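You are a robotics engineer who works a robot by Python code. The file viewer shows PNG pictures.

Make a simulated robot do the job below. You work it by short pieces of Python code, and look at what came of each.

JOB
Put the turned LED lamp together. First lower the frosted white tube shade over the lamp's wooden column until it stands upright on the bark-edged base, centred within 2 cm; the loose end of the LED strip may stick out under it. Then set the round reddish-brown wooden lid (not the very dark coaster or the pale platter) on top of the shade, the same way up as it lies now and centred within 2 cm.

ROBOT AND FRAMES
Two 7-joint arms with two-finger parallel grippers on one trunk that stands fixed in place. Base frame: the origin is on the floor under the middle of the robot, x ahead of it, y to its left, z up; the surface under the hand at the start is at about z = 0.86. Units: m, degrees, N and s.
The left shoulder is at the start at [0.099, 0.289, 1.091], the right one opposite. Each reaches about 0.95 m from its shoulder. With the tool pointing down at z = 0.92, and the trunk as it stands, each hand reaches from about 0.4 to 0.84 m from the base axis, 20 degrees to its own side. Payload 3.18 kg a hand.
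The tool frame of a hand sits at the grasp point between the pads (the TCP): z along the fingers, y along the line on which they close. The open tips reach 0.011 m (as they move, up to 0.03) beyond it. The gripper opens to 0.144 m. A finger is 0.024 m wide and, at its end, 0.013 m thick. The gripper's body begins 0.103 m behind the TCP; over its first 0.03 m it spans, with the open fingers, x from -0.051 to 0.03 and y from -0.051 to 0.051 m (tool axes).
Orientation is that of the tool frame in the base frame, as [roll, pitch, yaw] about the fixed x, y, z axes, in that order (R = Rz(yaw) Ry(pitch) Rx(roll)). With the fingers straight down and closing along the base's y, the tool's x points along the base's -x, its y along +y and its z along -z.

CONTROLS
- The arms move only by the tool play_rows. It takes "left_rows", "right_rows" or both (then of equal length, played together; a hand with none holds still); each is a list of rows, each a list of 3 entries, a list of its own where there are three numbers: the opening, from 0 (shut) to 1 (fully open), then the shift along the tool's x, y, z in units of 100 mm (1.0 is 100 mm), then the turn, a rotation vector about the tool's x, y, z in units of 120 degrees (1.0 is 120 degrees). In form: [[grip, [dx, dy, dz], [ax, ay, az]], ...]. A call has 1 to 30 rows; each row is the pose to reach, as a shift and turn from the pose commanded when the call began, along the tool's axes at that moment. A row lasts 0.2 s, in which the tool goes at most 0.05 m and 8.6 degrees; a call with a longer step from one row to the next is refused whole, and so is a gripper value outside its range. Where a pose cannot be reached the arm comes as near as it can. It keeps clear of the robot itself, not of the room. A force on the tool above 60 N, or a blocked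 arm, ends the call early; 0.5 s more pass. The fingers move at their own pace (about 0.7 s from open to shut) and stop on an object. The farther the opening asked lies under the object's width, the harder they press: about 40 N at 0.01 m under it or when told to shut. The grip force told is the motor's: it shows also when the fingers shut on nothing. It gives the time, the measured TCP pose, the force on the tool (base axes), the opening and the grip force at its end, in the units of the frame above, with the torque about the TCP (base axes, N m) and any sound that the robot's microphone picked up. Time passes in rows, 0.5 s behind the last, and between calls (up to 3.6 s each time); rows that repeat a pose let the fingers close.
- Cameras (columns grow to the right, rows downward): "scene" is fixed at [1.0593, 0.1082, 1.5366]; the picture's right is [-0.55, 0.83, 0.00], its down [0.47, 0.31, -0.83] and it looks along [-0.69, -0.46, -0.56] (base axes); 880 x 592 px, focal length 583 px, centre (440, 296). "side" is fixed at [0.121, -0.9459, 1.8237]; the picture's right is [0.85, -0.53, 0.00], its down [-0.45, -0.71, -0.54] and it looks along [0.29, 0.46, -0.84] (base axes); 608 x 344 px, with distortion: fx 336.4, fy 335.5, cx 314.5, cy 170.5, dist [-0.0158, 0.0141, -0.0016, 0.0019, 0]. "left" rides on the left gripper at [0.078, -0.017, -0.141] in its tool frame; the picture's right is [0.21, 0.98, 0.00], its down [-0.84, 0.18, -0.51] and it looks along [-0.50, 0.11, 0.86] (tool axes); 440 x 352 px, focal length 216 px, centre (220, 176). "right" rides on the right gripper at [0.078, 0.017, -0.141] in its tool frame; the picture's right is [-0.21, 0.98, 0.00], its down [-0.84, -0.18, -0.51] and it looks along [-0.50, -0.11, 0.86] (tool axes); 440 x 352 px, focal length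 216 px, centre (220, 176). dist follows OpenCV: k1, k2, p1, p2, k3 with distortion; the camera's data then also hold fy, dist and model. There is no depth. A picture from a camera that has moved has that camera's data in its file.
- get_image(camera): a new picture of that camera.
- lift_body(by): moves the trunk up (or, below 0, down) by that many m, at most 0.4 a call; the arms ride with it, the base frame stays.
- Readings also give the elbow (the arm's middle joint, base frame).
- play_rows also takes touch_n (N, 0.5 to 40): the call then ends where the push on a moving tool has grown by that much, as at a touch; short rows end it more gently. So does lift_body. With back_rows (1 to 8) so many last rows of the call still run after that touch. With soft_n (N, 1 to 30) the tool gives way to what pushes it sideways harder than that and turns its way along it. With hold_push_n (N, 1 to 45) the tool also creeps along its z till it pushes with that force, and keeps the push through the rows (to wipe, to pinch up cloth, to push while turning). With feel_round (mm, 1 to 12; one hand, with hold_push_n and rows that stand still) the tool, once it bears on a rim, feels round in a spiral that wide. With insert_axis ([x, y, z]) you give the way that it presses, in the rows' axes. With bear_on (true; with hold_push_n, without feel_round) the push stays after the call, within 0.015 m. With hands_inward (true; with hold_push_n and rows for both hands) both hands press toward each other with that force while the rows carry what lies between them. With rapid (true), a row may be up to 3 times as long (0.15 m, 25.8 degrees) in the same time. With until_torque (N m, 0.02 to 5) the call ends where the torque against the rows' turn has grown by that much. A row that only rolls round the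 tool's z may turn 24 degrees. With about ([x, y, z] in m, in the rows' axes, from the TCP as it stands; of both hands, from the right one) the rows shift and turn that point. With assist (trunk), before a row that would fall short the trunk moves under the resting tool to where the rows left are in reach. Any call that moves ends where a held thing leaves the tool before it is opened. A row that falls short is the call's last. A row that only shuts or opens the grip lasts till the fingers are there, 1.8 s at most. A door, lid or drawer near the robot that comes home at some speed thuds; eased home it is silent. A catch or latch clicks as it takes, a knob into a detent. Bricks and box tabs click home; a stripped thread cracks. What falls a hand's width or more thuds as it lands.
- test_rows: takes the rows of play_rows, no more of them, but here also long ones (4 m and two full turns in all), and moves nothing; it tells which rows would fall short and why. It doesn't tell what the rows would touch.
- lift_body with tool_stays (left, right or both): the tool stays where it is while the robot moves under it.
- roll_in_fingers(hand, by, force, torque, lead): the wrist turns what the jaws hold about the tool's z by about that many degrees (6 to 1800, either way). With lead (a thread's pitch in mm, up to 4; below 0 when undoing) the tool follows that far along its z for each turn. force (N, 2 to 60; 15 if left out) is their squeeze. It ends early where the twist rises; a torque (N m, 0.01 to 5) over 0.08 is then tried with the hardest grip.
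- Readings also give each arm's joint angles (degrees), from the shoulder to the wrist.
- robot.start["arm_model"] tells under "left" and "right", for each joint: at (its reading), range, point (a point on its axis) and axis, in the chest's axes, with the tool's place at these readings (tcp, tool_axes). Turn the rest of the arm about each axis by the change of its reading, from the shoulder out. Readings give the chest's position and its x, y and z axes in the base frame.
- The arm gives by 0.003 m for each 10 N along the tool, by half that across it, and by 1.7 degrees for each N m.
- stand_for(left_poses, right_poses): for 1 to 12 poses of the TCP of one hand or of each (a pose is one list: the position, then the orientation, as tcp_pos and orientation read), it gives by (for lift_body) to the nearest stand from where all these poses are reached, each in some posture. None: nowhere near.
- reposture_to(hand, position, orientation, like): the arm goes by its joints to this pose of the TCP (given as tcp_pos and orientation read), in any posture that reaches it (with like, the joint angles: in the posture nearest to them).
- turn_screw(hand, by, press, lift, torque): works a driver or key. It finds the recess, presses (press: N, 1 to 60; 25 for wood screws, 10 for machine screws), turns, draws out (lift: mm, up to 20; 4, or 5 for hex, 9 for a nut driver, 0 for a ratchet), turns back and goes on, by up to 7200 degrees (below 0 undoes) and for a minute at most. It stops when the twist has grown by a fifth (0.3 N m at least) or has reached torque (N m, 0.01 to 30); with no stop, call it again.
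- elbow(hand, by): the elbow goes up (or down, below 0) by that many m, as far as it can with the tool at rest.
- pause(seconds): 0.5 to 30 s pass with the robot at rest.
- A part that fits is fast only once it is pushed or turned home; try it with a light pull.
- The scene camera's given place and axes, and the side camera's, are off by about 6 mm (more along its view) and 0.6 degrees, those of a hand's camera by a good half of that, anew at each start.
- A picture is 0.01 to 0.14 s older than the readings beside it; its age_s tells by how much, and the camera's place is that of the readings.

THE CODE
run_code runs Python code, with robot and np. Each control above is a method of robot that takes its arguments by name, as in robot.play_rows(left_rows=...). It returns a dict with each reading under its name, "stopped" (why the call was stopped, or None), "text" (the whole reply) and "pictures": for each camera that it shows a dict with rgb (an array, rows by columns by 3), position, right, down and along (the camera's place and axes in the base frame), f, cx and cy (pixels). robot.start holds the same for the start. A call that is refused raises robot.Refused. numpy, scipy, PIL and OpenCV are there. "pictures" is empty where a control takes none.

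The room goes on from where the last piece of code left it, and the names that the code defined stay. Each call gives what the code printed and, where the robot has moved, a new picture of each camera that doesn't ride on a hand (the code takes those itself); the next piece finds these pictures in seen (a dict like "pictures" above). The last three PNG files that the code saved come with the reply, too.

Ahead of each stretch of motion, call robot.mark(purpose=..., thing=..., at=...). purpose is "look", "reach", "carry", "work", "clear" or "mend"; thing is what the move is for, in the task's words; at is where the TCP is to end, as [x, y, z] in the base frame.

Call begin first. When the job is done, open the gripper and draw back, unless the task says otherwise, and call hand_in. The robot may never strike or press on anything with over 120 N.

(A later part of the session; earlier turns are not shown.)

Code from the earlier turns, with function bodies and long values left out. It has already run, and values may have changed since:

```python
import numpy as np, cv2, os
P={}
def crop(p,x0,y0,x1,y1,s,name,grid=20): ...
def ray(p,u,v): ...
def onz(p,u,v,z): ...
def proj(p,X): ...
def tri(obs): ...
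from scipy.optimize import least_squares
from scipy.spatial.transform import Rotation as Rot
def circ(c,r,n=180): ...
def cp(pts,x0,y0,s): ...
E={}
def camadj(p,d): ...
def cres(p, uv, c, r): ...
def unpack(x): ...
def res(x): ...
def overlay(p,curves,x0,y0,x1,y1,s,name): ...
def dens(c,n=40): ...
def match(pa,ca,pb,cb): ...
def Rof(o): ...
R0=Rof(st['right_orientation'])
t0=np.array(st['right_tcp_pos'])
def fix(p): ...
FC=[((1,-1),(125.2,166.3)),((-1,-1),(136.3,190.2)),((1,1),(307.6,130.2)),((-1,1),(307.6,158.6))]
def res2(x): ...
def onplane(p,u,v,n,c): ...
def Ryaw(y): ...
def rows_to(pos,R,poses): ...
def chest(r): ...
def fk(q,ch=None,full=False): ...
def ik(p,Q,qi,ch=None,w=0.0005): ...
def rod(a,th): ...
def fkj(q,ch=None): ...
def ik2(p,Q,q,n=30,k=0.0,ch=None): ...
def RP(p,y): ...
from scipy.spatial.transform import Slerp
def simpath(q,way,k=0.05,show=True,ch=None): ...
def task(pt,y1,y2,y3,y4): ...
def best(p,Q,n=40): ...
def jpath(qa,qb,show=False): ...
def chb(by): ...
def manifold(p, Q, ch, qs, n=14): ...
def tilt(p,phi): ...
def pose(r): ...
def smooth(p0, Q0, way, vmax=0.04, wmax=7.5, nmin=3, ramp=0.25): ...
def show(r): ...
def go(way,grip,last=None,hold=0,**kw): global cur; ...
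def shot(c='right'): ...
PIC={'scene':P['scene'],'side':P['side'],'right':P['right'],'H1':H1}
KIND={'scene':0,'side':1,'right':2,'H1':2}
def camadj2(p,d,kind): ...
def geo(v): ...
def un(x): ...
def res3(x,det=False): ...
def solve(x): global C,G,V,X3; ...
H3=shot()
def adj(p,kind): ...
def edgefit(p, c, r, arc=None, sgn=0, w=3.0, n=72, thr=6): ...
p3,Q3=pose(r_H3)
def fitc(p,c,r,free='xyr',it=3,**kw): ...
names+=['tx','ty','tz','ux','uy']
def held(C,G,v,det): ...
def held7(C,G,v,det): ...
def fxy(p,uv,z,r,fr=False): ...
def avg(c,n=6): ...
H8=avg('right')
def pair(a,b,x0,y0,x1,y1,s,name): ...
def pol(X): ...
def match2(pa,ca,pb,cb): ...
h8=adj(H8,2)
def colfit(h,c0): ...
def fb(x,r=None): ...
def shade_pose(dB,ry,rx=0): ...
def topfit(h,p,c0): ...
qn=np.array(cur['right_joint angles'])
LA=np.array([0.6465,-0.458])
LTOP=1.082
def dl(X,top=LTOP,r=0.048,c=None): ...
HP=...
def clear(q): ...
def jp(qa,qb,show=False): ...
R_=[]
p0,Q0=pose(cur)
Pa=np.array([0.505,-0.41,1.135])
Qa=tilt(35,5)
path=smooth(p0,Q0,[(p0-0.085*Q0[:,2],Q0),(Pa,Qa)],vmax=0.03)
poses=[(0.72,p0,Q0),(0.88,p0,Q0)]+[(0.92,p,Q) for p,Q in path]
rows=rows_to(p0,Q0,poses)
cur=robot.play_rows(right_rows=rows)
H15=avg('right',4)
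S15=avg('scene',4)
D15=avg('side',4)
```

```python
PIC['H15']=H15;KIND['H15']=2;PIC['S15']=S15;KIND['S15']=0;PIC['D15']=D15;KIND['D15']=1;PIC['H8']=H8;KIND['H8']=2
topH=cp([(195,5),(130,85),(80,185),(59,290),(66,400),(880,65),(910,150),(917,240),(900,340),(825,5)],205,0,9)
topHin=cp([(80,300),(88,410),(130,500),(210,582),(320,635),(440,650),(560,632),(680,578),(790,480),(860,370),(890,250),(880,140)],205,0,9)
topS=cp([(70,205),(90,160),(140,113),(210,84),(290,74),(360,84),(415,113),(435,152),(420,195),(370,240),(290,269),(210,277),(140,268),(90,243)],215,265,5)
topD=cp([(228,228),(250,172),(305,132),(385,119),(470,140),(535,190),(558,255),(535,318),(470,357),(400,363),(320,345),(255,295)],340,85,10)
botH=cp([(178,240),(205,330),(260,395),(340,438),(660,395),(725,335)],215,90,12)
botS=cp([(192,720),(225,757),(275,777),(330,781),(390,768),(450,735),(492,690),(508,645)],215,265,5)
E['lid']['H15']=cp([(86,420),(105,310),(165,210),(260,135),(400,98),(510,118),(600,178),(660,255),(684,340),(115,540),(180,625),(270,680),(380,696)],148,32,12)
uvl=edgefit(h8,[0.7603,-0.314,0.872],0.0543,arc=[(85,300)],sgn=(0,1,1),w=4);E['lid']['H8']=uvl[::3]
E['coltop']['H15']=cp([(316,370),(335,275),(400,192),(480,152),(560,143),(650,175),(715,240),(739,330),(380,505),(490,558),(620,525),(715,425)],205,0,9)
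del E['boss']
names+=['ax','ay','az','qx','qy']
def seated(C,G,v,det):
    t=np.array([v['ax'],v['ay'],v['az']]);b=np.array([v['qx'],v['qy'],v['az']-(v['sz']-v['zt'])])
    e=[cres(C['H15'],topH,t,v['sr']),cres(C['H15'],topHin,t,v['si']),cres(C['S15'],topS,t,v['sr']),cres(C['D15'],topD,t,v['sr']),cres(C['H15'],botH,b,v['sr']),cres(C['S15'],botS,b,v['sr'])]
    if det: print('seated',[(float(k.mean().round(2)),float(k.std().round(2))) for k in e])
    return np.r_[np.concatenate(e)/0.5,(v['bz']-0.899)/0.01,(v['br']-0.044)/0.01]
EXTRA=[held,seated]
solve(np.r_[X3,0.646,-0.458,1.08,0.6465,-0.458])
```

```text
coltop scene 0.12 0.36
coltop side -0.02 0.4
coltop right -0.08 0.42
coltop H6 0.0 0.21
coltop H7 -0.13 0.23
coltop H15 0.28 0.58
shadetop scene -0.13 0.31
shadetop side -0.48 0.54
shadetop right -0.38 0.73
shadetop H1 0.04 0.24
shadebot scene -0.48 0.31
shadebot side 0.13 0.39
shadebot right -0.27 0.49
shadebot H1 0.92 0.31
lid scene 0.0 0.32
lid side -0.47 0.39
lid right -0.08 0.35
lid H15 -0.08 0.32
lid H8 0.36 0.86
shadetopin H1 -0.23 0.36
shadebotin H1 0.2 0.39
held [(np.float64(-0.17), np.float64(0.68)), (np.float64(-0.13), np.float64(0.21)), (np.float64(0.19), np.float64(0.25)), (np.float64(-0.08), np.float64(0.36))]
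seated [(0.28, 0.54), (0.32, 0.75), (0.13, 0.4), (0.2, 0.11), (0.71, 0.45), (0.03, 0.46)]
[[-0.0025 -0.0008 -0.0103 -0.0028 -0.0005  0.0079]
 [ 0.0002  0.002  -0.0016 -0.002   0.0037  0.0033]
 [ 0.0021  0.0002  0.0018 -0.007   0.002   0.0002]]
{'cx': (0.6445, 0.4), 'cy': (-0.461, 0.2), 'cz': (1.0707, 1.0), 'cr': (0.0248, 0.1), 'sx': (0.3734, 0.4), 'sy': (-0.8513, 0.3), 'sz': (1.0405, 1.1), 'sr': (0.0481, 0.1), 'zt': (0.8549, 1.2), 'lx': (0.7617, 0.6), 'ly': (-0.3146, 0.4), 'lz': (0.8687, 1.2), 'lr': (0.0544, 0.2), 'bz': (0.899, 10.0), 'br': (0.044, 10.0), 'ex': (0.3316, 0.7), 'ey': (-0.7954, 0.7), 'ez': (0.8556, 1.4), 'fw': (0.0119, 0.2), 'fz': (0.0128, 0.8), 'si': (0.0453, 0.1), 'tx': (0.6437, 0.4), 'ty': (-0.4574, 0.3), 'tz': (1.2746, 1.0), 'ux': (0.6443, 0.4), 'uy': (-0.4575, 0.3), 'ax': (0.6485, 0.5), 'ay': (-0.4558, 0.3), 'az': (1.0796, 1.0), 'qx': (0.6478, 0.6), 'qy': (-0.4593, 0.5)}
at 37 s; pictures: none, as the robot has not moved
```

```python
CP,CR=chest(cur);qn=np.array(cur['right_joint angles']);LA=np.array([0.6485,-0.456])
for pb,tb,fb_ in [([0.52,-0.31,1.12],25,20),([0.53,-0.30,1.14],28,20),([0.54,-0.29,1.13],28,25),([0.51,-0.33,1.13],30,15)]:
    for q3 in(-95,-120,-140):
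        qb,e,a=ik2(np.array(pb),tilt(tb,fb_),np.array([140,50,q3,100,-110,105,-5.]),40,0)
        print(pb,tb,fb_,qb.round(0),jp(qn,qb))
qb,e,a=ik2(np.array([0.52,-0.31,1.13]),tilt(27,20),np.array([145,50,-120,100,-110,105,-5.]),40,0)
jp(qn,qb,True);print(qb.round(0))
LID=np.array([0.7617,-0.3146])
way=[([0.52,-0.31,1.13],tilt(27,20)),([0.64,-0.25,1.10],tilt(15,32)),([0.735,-0.28,1.02],tilt(4,42)),(np.r_[LID,0.96],tilt(0,45)),(np.r_[LID,0.88],tilt(0,45)),(np.r_[LID,0.95],tilt(0,45)),([0.70,-0.285,1.06],tilt(0,35)),([0.665,-0.32,1.125],tilt(0,25)),(np.r_[LA,1.135],tilt(0,10)),(np.r_[LA,1.095],tilt(0,10))]
for k in (0,0.02):
    q=qb.copy();print('k',k)
    for i,(p,Q) in enumerate(way):
        if i:
            sl=Slerp([0,1],Rot.from_matrix([way[i-1][1],Q]))
            for s in np.linspace(0,1,6)[1:]: q,e,a=ik2(np.array(way[i-1][0])*(1-s)+s*np.array(p),sl(s).as_matrix(),q,10,k)
        print(np.round(p,3),q.round(0),round(e,4),fkj(q)[3][3].round(2),np.round(clear(q),3))
```

```text
[0.52, -0.31, 1.12] 25 20 [ 144.   64.  -93.  118. -108.  110.    1.] [ 0.052 -0.031  0.049  0.169  0.189  1.043  0.22 ]
[0.52, -0.31, 1.12] 25 20 [ 155.   63. -105.  118. -102.  104.    3.] [ 0.048 -0.031  0.05   0.166  0.192  1.041  0.224]
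[0.52, -0.31, 1.12] 25 20 [ 163.   62. -116.  118.  -97.   98.    4.] [ 0.046 -0.032  0.051  0.162  0.194  1.038  0.235]
[0.53, -0.3, 1.14] 28 20 [ 145.   62.  -92.  117. -108.  109.    3.] [ 0.048 -0.037  0.042  0.172  0.189  1.051  0.229]
[0.53, -0.3, 1.14] 28 20 [ 155.   62. -104.  117. -102.  102.    4.] [ 0.045 -0.038  0.043  0.169  0.192  1.049  0.233]
[0.53, -0.3, 1.14] 28 20 [ 163.   60. -114.  117.  -97.   97.    5.] [ 0.043 -0.038  0.045  0.166  0.194  1.047  0.243]
[0.54, -0.29, 1.13] 28 25 [ 142.   62.  -91.  116. -107.  106.   -1.] [ 0.048 -0.035  0.035  0.163  0.188  1.048  0.236]
[0.54, -0.29, 1.13] 28 25 [ 152.   61. -103.  116. -101.   99.    1.] [ 0.045 -0.036  0.037  0.159  0.191  1.045  0.238]
[0.54, -0.29, 1.13] 28 25 [ 160.   60. -113.  116.  -96.   93.    1.] [ 0.043 -0.036  0.038  0.157  0.194  1.043  0.247]
[0.51, -0.33, 1.13] 30 15 [ 147.   69.  -92.  122. -111.  110.    6.] [ 0.051 -0.032  0.057  0.188  0.19   1.054  0.198]
[0.51, -0.33, 1.13] 30 15 [ 158.   68. -105.  122. -106.  104.    8.] [ 0.049 -0.033  0.056  0.184  0.192  1.051  0.203]
[0.51, -0.33, 1.13] 30 15 [ 168.   66. -117.  122. -101.   98.    9.] [ 0.046 -0.034  0.056  0.18   0.194  1.048  0.215]
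[ 0.505 -0.409  1.136] [ 0.58  0.05 -0.82] [ 0.11 -0.63  1.23] [0.    0.006 0.088 0.225 0.231 1.116]
[ 0.499 -0.429  1.132] [ 0.58  0.08 -0.81] [ 0.1  -0.63  1.21] [0.021 0.002 0.096 0.225 0.213 1.108]
[ 0.495 -0.441  1.126] [ 0.58  0.11 -0.81] [ 0.09 -0.64  1.19] [ 0.035 -0.004  0.101  0.223  0.201  1.097]
[ 0.493 -0.447  1.119] [ 0.58  0.15 -0.8 ] [ 0.09 -0.65  1.17] [ 0.044 -0.011  0.102  0.22   0.194  1.084]
[ 0.493 -0.447  1.111] [ 0.58  0.2  -0.79] [ 0.09 -0.65  1.15] [ 0.047 -0.019  0.099  0.214  0.192  1.072]
[ 0.496 -0.441  1.104] [ 0.57  0.25 -0.78] [ 0.1  -0.65  1.13] [ 0.045 -0.026  0.093  0.205  0.196  1.062]
[ 0.5   -0.429  1.099] [ 0.55  0.3  -0.78] [ 0.11 -0.65  1.12] [ 0.042 -0.031  0.083  0.196  0.197  1.054]
[ 0.505 -0.414  1.096] [ 0.54  0.34 -0.77] [ 0.13 -0.65  1.11] [ 0.04  -0.034  0.072  0.187  0.204  1.049]
[ 0.51  -0.396  1.095] [ 0.51  0.38 -0.77] [ 0.15 -0.65  1.11] [ 0.04  -0.035  0.061  0.178  0.215  1.046]
[ 0.514 -0.377  1.095] [ 0.49  0.4  -0.77] [ 0.16 -0.65  1.11] [ 0.039 -0.035  0.052  0.173  0.23   1.047]
[ 0.518 -0.357  1.097] [ 0.47  0.41 -0.78] [ 0.18 -0.64  1.11] [ 0.036 -0.033  0.049  0.171  0.247  1.05 ]
[ 0.52  -0.339  1.101] [ 0.44  0.41 -0.8 ] [ 0.2  -0.64  1.12] [ 0.031 -0.029  0.051  0.173  0.265  1.056]
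[ 0.522 -0.324  1.105] [ 0.43  0.39 -0.82] [ 0.21 -0.63  1.14] [ 0.026 -0.025  0.056  0.179  0.281  1.064]
[ 0.522 -0.312  1.11 ] [ 0.41  0.35 -0.84] [ 0.22 -0.63  1.16] [ 0.021 -0.02   0.062  0.188  0.294  1.073]
[ 0.522 -0.306  1.115] [ 0.41  0.3  -0.86] [ 0.23 -0.62  1.19] [ 0.016 -0.015  0.066  0.199  0.305  1.084]
[ 0.521 -0.305  1.122] [ 0.42  0.23 -0.88] [ 0.23 -0.61  1.21] [ 0.01  -0.008  0.07   0.211  0.313  1.096]
[ 0.52 -0.31  1.13] [ 0.43  0.16 -0.89] [ 0.22 -0.6   1.24] [0.    0.    0.074 0.223 0.317 1.111]
[ 157.   64. -106.  119. -102.  102.    4.]
k 0
[ 0.52 -0.31  1.13] [ 157.   64. -106.  119. -102.  102.    4.] 0.0 [ 0.22 -0.6   1.24] [0.074 0.223 0.317 1.111]
[ 0.64 -0.25  1.1 ] [ 144.   40. -110.   88.  -95.  101.  -18.] 0.0 [ 0.33 -0.5   1.28] [0.085 0.18  0.365 1.082]
[ 0.735 -0.28   1.02 ] [ 132.   24. -118.   56.  -94.  107.  -50.] 0.0 [ 0.41 -0.41  1.24] [0.086 0.124 0.363 1.004]
[ 0.762 -0.315  0.96 ] [ 124.   20. -121.   44.  -94.  108.  -62.] 0.0 [ 0.43 -0.39  1.2 ] [0.083 0.092 0.339 0.945]
[ 0.762 -0.315  0.88 ] [ 118.   23. -119.   49.  -94.   99.  -55.] 0.0 [ 0.44 -0.4   1.16] [0.083 0.038 0.339 0.865]
[ 0.762 -0.315  0.95 ] [ 124.   21. -121.   45.  -94.  107.  -61.] 0.0 [ 0.43 -0.39  1.2 ] [0.083 0.086 0.339 0.935]
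[ 0.7   -0.285  1.06 ] [ 138.   25. -121.   59.  -95.  115.  -46.] 0.0 [ 0.39 -0.42  1.27] [0.083 0.147 0.349 1.045]
[ 0.665 -0.32   1.125] [ 146.   28. -124.   62.  -96.  123.  -42.] 0.0 [ 0.36 -0.44  1.3 ] [0.034 0.181 0.31  1.11 ]
[ 0.648 -0.456  1.135] [ 150.   37. -132.   57. -100.  127.  -45.] 0.0 [ 0.32 -0.49  1.3 ] [0.044 0.173 0.174 1.12 ]
[ 0.648 -0.456  1.095] [ 148.   41. -130.   64. -100.  122.  -38.] 0.0 [ 0.32 -0.51  1.28] [0.023 0.133 0.162 1.08 ]
k 0.02
[ 0.52 -0.31  1.13] [ 157.   64. -106.  119. -102.  102.    4.] 0.0 [ 0.22 -0.6   1.24] [0.074 0.223 0.317 1.111]
[ 0.64 -0.25  1.1 ] [ 141.   41. -106.   88.  -98.  104.  -18.] 0.0 [ 0.34 -0.5   1.27] [0.085 0.18  0.365 1.082]
[ 0.735 -0.28   1.02 ] [ 130.   25. -113.   56.  -99.  110.  -51.] 0.0 [ 0.41 -0.42  1.23] [0.086 0.124 0.363 1.004]
[ 0.762 -0.315  0.96 ] [ 122.   21. -115.   44. -101.  111.  -62.] 0.0 [ 0.43 -0.39  1.19] [0.083 0.088 0.339 0.945]
[ 0.762 -0.315  0.88 ] [ 115.   24. -111.   49. -103.  102.  -55.] 0.0 [ 0.44 -0.41  1.15] [0.083 0.032 0.339 0.865]
[ 0.762 -0.315  0.95 ] [ 121.   22. -112.   45. -104.  111.  -61.] 0.0 [ 0.44 -0.4   1.18] [0.083 0.079 0.339 0.935]
[ 0.7   -0.285  1.06 ] [ 133.   27. -111.   59. -105.  121.  -47.] 0.0 [ 0.4  -0.43  1.25] [0.083 0.147 0.349 1.045]
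[ 0.665 -0.32   1.125] [ 141.   30. -113.   62. -107.  130.  -44.] 0.0 [ 0.37 -0.45  1.28] [0.034 0.181 0.31  1.11 ]
[ 0.648 -0.456  1.135] [ 146.   40. -121.   57. -112.  134.  -47.] 0.0 [ 0.33 -0.5   1.28] [0.044 0.173 0.174 1.12 ]
[ 0.648 -0.456  1.095] [ 142.   44. -117.   64. -113.  130.  -40.] 0.0 [ 0.33 -0.52  1.26] [0.023 0.133 0.162 1.08 ]
at 37 s; pictures: none, as the robot has not moved
```

```python
robot.mark(purpose='reach',thing='round reddish-brown wooden lid',at=[0.7617,-0.3146,0.882])
cur=robot.reposture_to(hand='right',position=[0.52,-0.31,1.13],orientation=[180,-27,20],like=qb.round(1).tolist());show(cur);print(cur['time'])
```

```text
{'stopped': None, 'right_tcp_pos': [0.5202, -0.3104, 1.1297], 'right_orientation': [-179.8, -27.1, 19.8], 'right_wrist_force': [0.8, -0.6, -0.2], 'right_torque': [-0.03, 0.03, 0.03], 'right_gripper_width': 0.1328, 'right_grasp_force': 0.0, 'right_joint angles': [154.1, 63.8, -102.1, 118.3, -103.4, 104.7, 3.1], 'right_elbow': [0.2254, -0.6015, 1.2308], 'chest position': [0.0824, 0.0002, 1.0956]}
[]
43.2
at 43 s; pictures: scene, side
```

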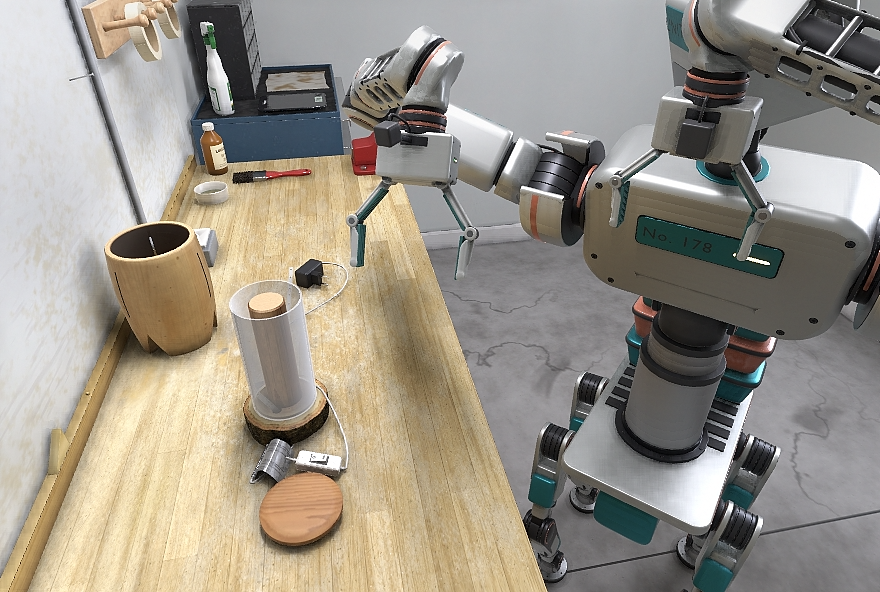

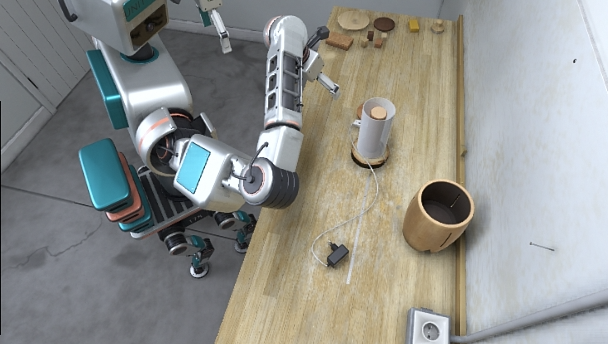

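```python
QL=tilt(0,45)
p0,Q0=pose(cur)
print(robot.test_rows(right_rows=rows_to(p0,Q0,[(0.92,np.array(p,float),Q) for p,Q in way[1:]]))['text'])
go([([0.64,-0.255,1.095],tilt(15,32)),([0.735,-0.285,1.015],tilt(4,42)),(np.r_[LID,0.945],QL)],0.92,vmax=0.036)
CP,CR=chest(cur);qn=np.array(cur['right_joint angles']);print(np.round(clear(qn),3),np.round(clear(ik2(np.r_[LID,0.88],QL,qn,30,0.0)[0]),3))
H16=avg('right',4);S16=avg('scene',4);D16=avg('side',3);r16=cur
crop(H16,0,0,440,300,2.5,'c1.png',20)
```

```text
every row is in reach
11 rows; every row is in reach
{'stopped': None, 'right_tcp_pos': [0.7606, -0.3139, 0.9454], 'right_orientation': [-179.8, 0.2, 44.9], 'right_wrist_force': [0.1, 0.5, 0.7], 'right_torque': [-0.03, 0.0, -0.02], 'right_gripper_width': 0.1328, 'right_grasp_force': 0.0, 'right_joint angles': [121.5, 21.2, -117.4, 44.3, -98.0, 107.8, -60.8], 'right_elbow': [0.4346, -0.395, 1.1897], 'chest position': [0.0773, 0.0002, 1.0998]}
[]
[0.082 0.081 0.339 0.931] [0.083 0.036 0.339 0.865]
at 46 s; pictures: scene, side, c1.png
```

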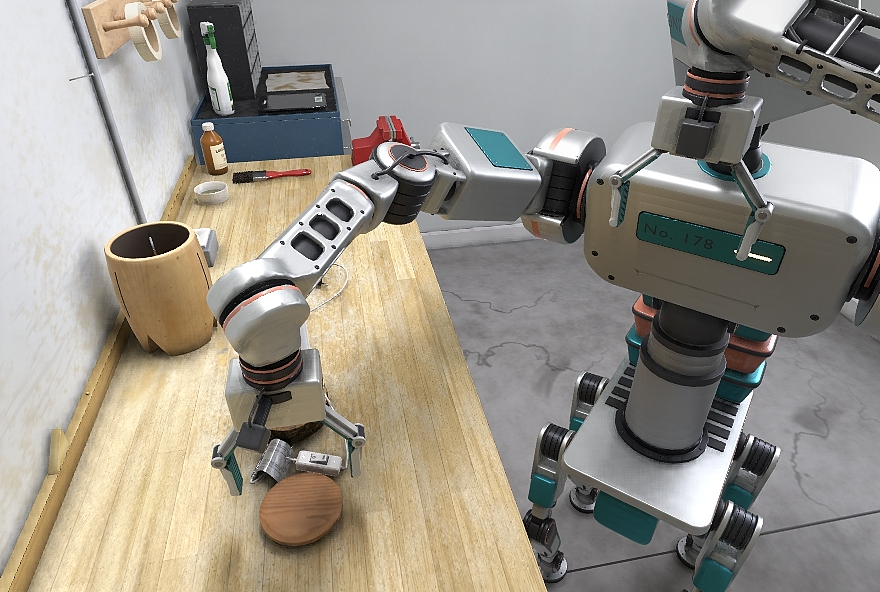

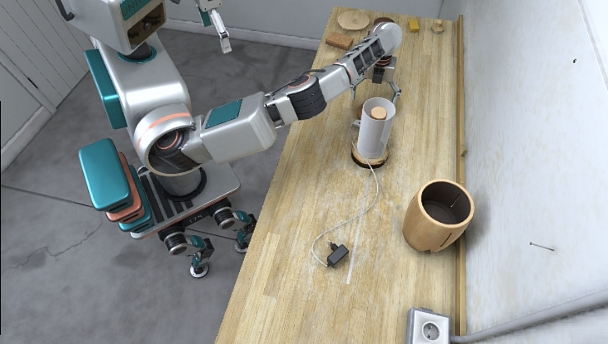

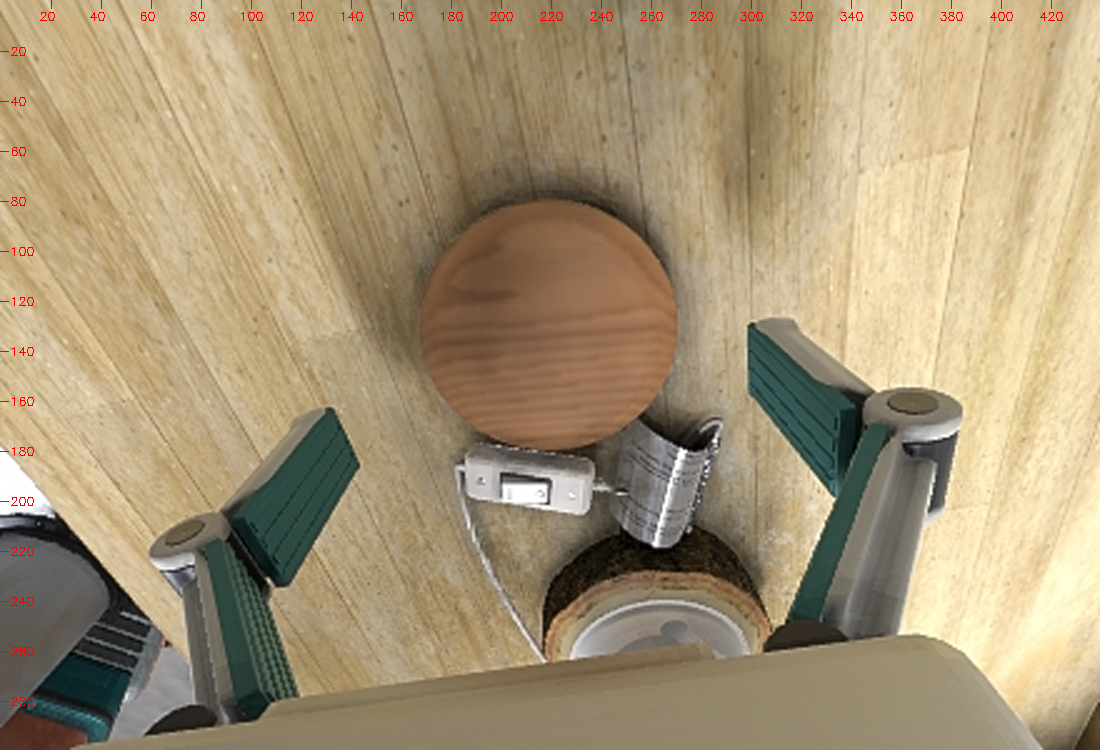

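```python
crop(H16,160,68,280,190,9,'c1.png',10)
crop(S16,250,505,350,560,11,'c2.png',10)
h16=adj(H16,2);p16,Q16=pose(r16)
for w,h,p,Q,uv in [(0.1434,C['right'],t0,R0,[f[1] for f in FC]),(0.1328,h16,p16,Q16,[(131.6,162.6),(143.3,185.5),(298.6,129),(298.8,156)]),(0.0898,adj(H3,2),p3,Q3,[(160.3,151.7),(169.2,175.3),(267.3,130.5),(269.3,155.3)])]:
    f=lambda x:np.concatenate([proj(h,p+Q@np.array([sx*0.012+x[2],sy*w/2+x[1],x[0]]))[0]-q for ((sx,sy),_),q in zip(FC,uv)])
    s=least_squares(lambda x:np.r_[f(x),x[2]/0.001],[0.02,0,0],x_scale=0.01);print(w,s.x.round(4),s.fun.round(1))
# bench height from wood texture between two hand views
def ortho(h,z,x0,y0,n=200,st=0.001):
    gx,gy=np.meshgrid(x0+np.arange(n)*st,y0+np.arange(n)*st);U=proj(h,np.stack([gx.ravel(),gy.ravel(),np.full(n*n,z)],1)).astype(np.float32)
    g=cv2.cvtColor(h['rgb'],cv2.COLOR_RGB2GRAY).astype(np.float32);o=cv2.remap(g,U[:,0].reshape(n,n),U[:,1].reshape(n,n),cv2.INTER_CUBIC)
    return cv2.GaussianBlur(o,(0,0),1.2)-cv2.GaussianBlur(o,(0,0),5)
for nm,ha,hb in [('H16/H8',h16,adj(H8,2)),('H16/H15',h16,adj(H15,2)),('H16/S',h16,adj(S15,0))]:
  for (x0,y0) in [(0.82,-0.46),(0.69,-0.26)]:
    zs=np.arange(0.845,0.872,0.001);sc_=[np.corrcoef(ortho(ha,z,x0,y0,90).ravel(),ortho(hb,z,x0,y0,90).ravel())[0,1] for z in zs];print(nm,x0,y0,zs[np.argmax(sc_)].round(3),np.max(sc_).round(2))
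```

```text
0.1434 [0.013  0.0005 0.0001] [-0.4 -0.5  0.4 -0.2  0.   0.2 -0.   0.5  0.1]
0.1328 [ 0.0178 -0.0037  0.002 ] [ 0.8 -0.7  0.4  0.4 -0.6  0.2 -0.1  1.4  2. ]
0.0898 [ 0.0258 -0.0009  0.    ] [-0.  -0.3  0.3 -0.  -0.5 -0.6  0.3  1.1  0. ]
H16/H8 0.82 -0.46 0.845 0.29
H16/H8 0.69 -0.26 0.872 0.43
H16/H15 0.82 -0.46 0.851 0.11
H16/H15 0.69 -0.26 0.857 0.8
H16/S 0.82 -0.46 0.848 0.64
H16/S 0.69 -0.26 0.859 0.64
at 46 s; pictures: c1.png, c2.png
```

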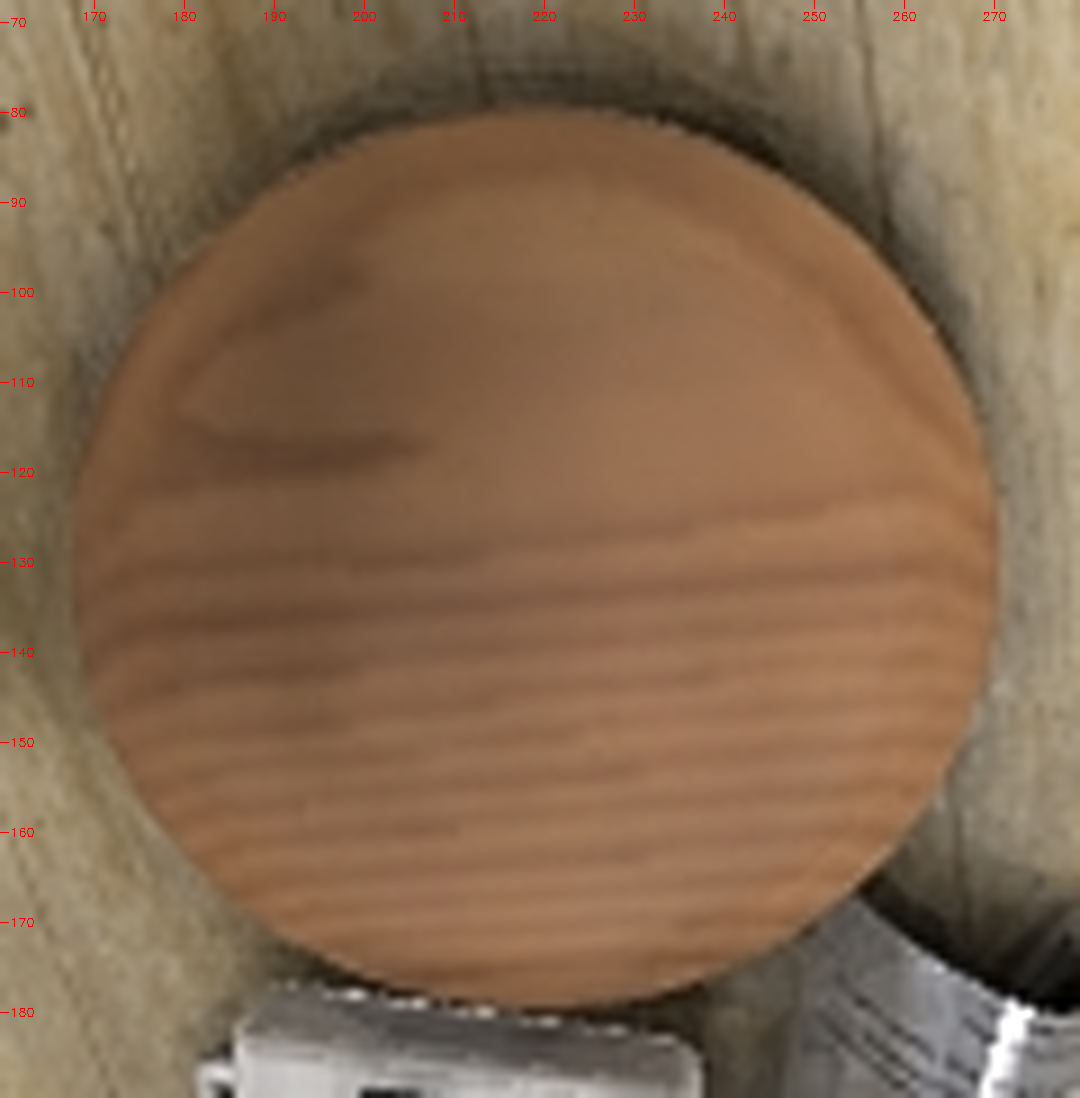

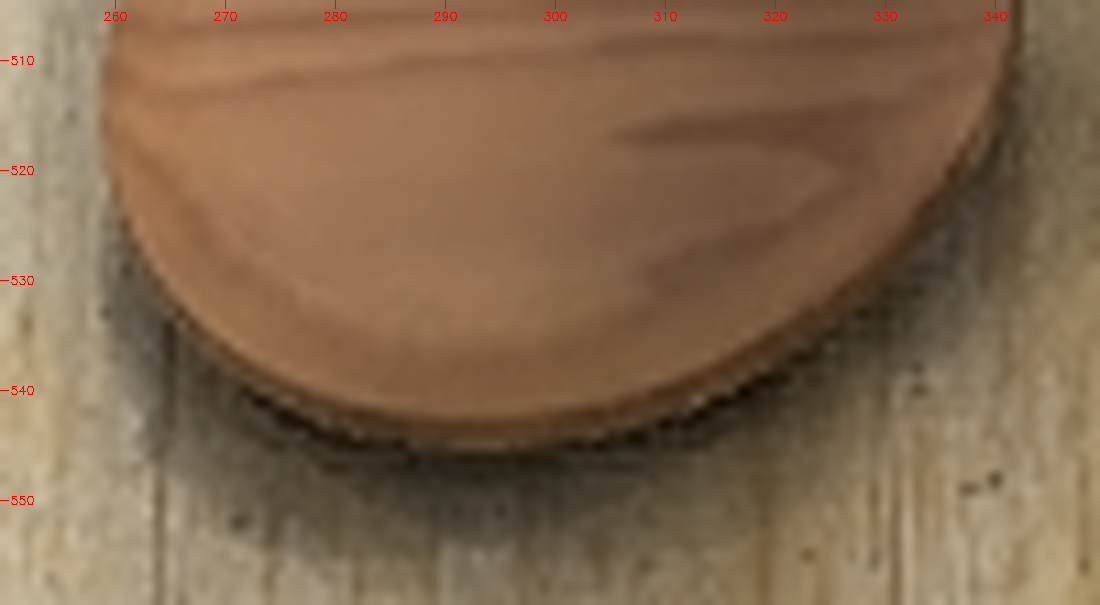

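```python
def camB(p): return np.array([p['right'],p['down'],p['along']]).T
MB=Rot.from_matrix(R0.T@camB(P['right'])).as_matrix();MP=R0.T@(P['right']['position']-t0);print(MP,MB.round(3))
def toolof(p):
    Q=Rot.from_matrix(camB(p)@MB.T).as_matrix();return p['position']-Q@MP,Q
tp16,tQ16=toolof(H16);print(tp16,p16,Rot.from_matrix(tQ16).as_euler('xyz',degrees=True))
l16=cp([(72,590),(95,405),(160,295),(260,190),(380,127),(540,104),(680,123),(800,185),(900,280),(970,400),(999,540),(980,690),(920,815),(850,895),(720,972),(550,1008),(380,990),(260,925),(150,800),(90,680)],160,68,9)
PIC['H16']=H16;KIND['H16']=2;E['lid']['H16']=l16
solve(X3)
h16=C['H16']
s=least_squares(lambda x:cres(h16,l16,x,V['lr']),[0.76,-0.314,0.87],x_scale=0.01);print('lid from H16',s.x,s.fun.round(1),'rel tool',(s.x-tp16).round(4))
```

```text
[ 0.07846235  0.01772622 -0.1407    ] [[-0.205 -0.843 -0.497]
 [ 0.979 -0.177 -0.104]
 [-0.    -0.508  0.861]]
[ 0.75886615 -0.30999681  0.94489393] [ 0.7606 -0.3139  0.9454] [-1.79836537e+02  1.04095356e-01  4.47936333e+01]
coltop scene 0.13 0.36
coltop side -0.02 0.43
coltop right -0.09 0.25
coltop H6 0.01 0.21
coltop H7 -0.13 0.17
coltop H15 0.27 0.56
shadetop scene -0.1 0.31
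shadetop side -0.48 0.55
shadetop right -0.54 0.99
shadetop H1 0.01 0.27
shadebot scene -0.45 0.29
shadebot side 0.11 0.4
shadebot right -0.47 0.4
shadebot H1 0.92 0.29
lid scene 0.13 0.31
lid side -0.54 0.38
lid right -0.07 0.32
lid H15 -0.02 0.23
lid H8 0.35 1.09
lid H16 -0.08 0.58
shadetopin H1 -0.21 0.35
shadebotin H1 0.2 0.41
held [(np.float64(-0.17), np.float64(0.68)), (np.float64(-0.13), np.float64(0.24)), (np.float64(0.26), np.float64(0.3)), (np.float64(-0.04), np.float64(0.4))]
seated [(0.3, 0.54), (0.28, 0.74), (0.18, 0.4), (0.21, 0.11), (0.58, 0.41), (0.06, 0.41)]
[[-0.0031 -0.0007 -0.0084 -0.0015  0.0012  0.0091]
 [ 0.0003  0.0016 -0.0008 -0.0012  0.0041  0.0037]
 [ 0.0026  0.0008  0.0003 -0.0071  0.0012 -0.0018]]
{'cx': (0.6437, 0.3), 'cy': (-0.4611, 0.2), 'cz': (1.0723, 0.6), 'cr': (0.0248, 0.1), 'sx': (0.3727, 0.3), 'sy': (-0.8511, 0.2), 'sz': (1.0424, 0.8), 'sr': (0.048, 0.1), 'zt': (0.8568, 0.8), 'lx': (0.7603, 0.2), 'ly': (-0.3137, 0.2), 'lz': (0.8704, 0.5), 'lr': (0.0542, 0.1), 'bz': (0.899, 10.0), 'br': (0.044, 10.0), 'ex': (0.3312, 0.7), 'ey': (-0.7953, 0.7), 'ez': (0.8577, 1.1), 'fw': (0.0119, 0.2), 'fz': (0.0116, 0.6), 'si': (0.0452, 0.1), 'tx': (0.643, 0.3), 'ty': (-0.4577, 0.3), 'tz': (1.2763, 0.7), 'ux': (0.6436, 0.3), 'uy': (-0.4575, 0.3), 'ax': (0.6477, 0.4), 'ay': (-0.4559, 0.3), 'az': (1.0813, 0.6), 'qx': (0.6468, 0.5), 'qy': (-0.4591, 0.5)}
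lid from H16 [ 0.7599724  -0.31331101  0.87003629] [-0.4 -0.1 -0.5  0.2  0.5  0.3  0.7  0.1 -0.4 -0.5 -0.5 -0.4  0.   0.4
  0.2  0.2  1.   0.5 -0.7 -0.5] rel tool [ 0.0011 -0.0033 -0.0749]
at 46 s; pictures: none, as the robot has not moved
```

```python
for k in range(2):
    r=robot.get_image(camera='right');Hh=fix(r['pictures']['right']);print([k for k in r if k!='pictures'],r['text'][:200])
    hh=adj(Hh,2);tp,tQ=toolof(Hh)
    c,rr,uv=fitc(hh,[0.76,-0.3135,0.8704],V['lr'],free='xyz',sgn=(-0.6,1,0),w=3,thr=3,it=4)
    print(tp.round(4),Rot.from_matrix(tQ).as_euler('xyz',degrees=True).round(2),'rel',(c-tp).round(4))
overlay(hh,[circ(c,rr,80)],160,68,280,190,8,'c1.png')
```

```text
['stopped', 'text', 'taken'] taken
fit [ 0.7607 -0.3137  0.8727] 0.0542 63 0.31
[ 0.7589 -0.31    0.9449] [-1.7984e+02  1.0000e-01  4.4790e+01] rel [ 0.0018 -0.0037 -0.0722]
['stopped', 'text', 'taken'] taken
fit [ 0.7607 -0.3137  0.8728] 0.0542 61 0.37
[ 0.7589 -0.31    0.9449] [-1.7984e+02  1.0000e-01  4.4790e+01] rel [ 0.0019 -0.0037 -0.0721]
at 46 s; pictures: c1.png
```

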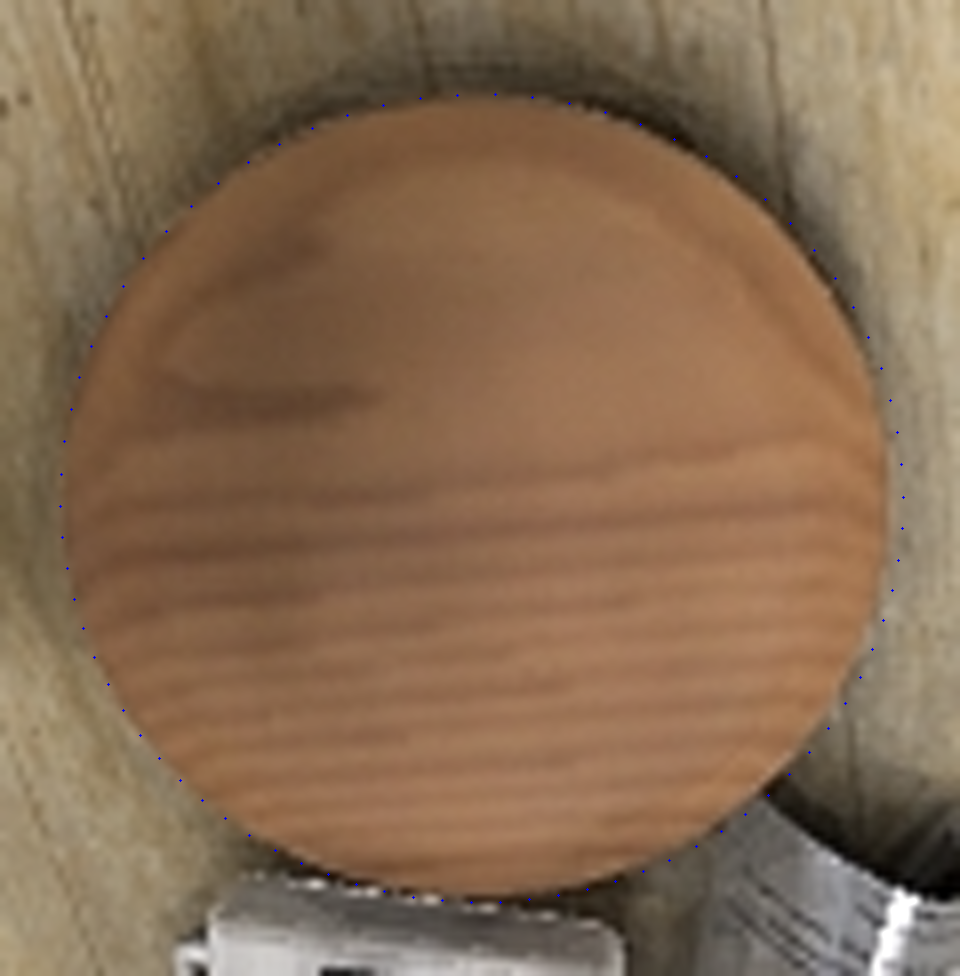

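```python
p0,Q0=tp16,tQ16
gl=np.array([0.7601,-0.3125,0.8822])
robot.mark(purpose='reach',thing='round reddish-brown wooden lid',at=gl.tolist())
path=smooth(p0,Q0,[(gl,QL)],vmax=0.015);GL=0.092/0.144
poses=[(0.89,p,Q) for p,Q in path]+[(0.80,gl,QL),(GL,gl,QL),(GL,gl,QL)]
cur=robot.play_rows(right_rows=rows_to(p0,Q0,poses));show(cur)
H17=avg('right',3);S17=avg('scene',3);print(toolof(H17)[0])
crop(H17,90,60,350,260,4,'c1.png',20)
crop(S17,220,440,380,570,6,'c2.png',10)
```

```text
{'stopped': None, 'right_tcp_pos': [0.763, -0.3168, 0.8835], 'right_orientation': [179.8, 0.3, 45.5], 'right_wrist_force': [-0.9, -0.8, 2.6], 'right_torque': [0.13, 0.12, 0.03], 'right_gripper_width': 0.1068, 'right_grasp_force': 40.1, 'right_joint angles': [116.2, 22.5, -116.0, 46.4, -98.3, 101.0, -56.9], 'right_elbow': [0.4388, -0.4003, 1.1605], 'chest position': [0.0773, 0.0003, 1.0998]}
[]
[ 0.76227691 -0.31413776  0.88345839]
at 48 s; pictures: scene, side, c1.png, c2.png
```

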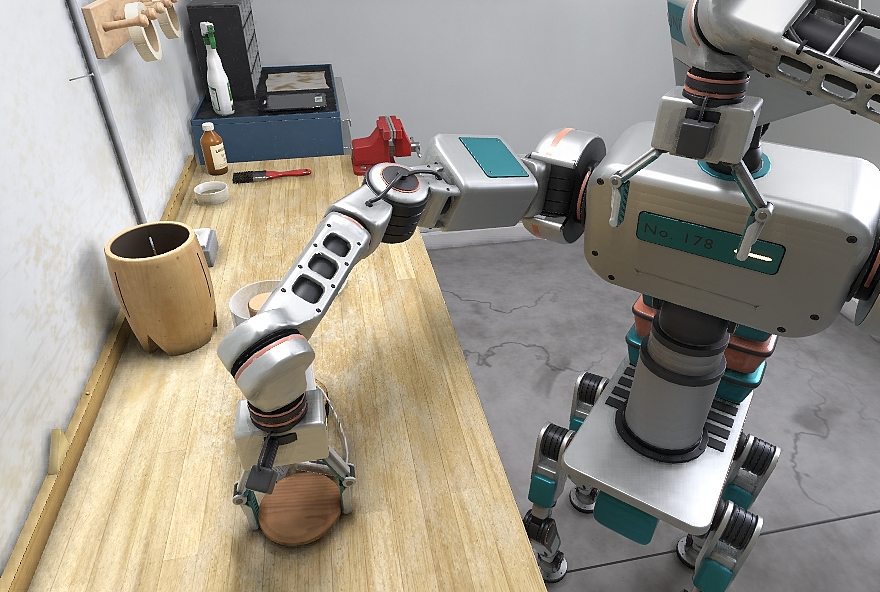

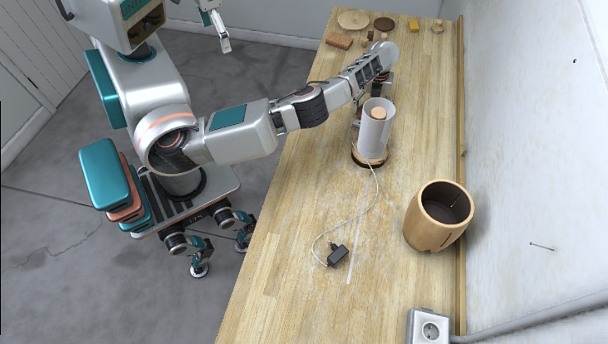

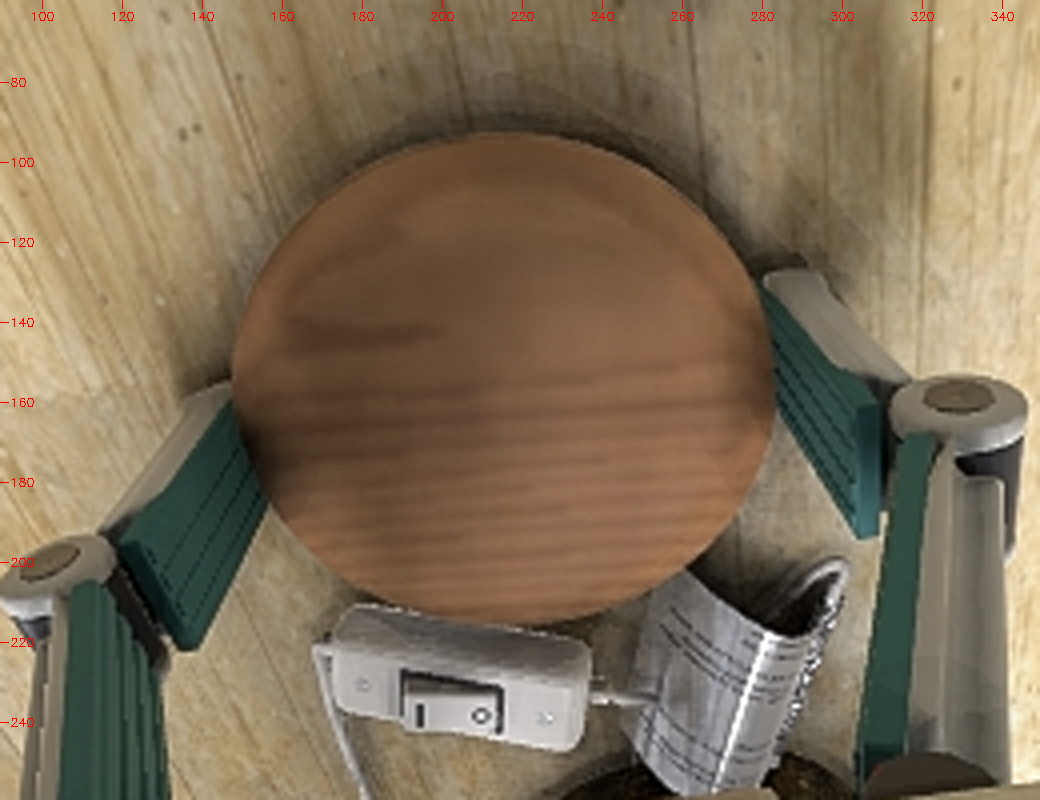

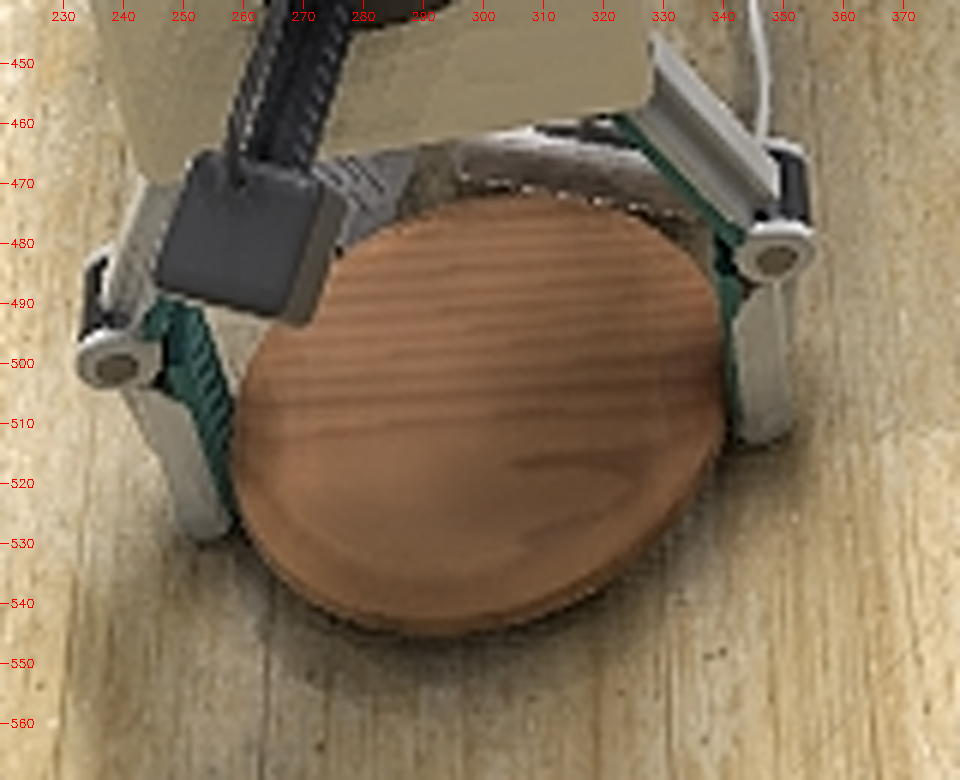

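```python
p17,Q17=toolof(H17);print(Rot.from_matrix(Q17).as_euler('xyz',degrees=True))
robot.mark(purpose='carry',thing='round reddish-brown wooden lid',at=[0.649,-0.456,1.097])
go([([0.762,-0.314,0.93],QL),([0.722,-0.298,1.04],QL),([0.675,-0.33,1.13],QL),([0.650,-0.457,1.148],QL)],GL,vmax=0.028,ramp=0.3)
H18=avg('right',6);S18=avg('scene',6);D18=avg('side',4);print(toolof(H18)[0])
crop(H18,130,40,310,230,6,'c1.png',10)
crop(S18,200,200,330,340,8,'c2.png',10)
```

```text
[179.9073957    0.28125531  45.28735252]
19 rows; every row is in reach
{'stopped': None, 'right_tcp_pos': [0.6469, -0.4569, 1.1457], 'right_orientation': [-180.0, -0.2, 45.1], 'right_wrist_force': [0.2, 0.0, -0.6], 'right_torque': [0.0, 0.0, 0.0], 'right_gripper_width': 0.1068, 'right_grasp_force': 40.0, 'right_joint angles': [148.8, 37.4, -126.4, 55.2, -107.2, 132.7, -83.1], 'right_elbow': [0.3286, -0.4879, 1.2924], 'chest position': [0.0797, 0.0005, 1.0952]}
[]
[ 0.64656703 -0.45456407  1.14515352]
at 53 s; pictures: scene, side, c1.png, c2.png
```

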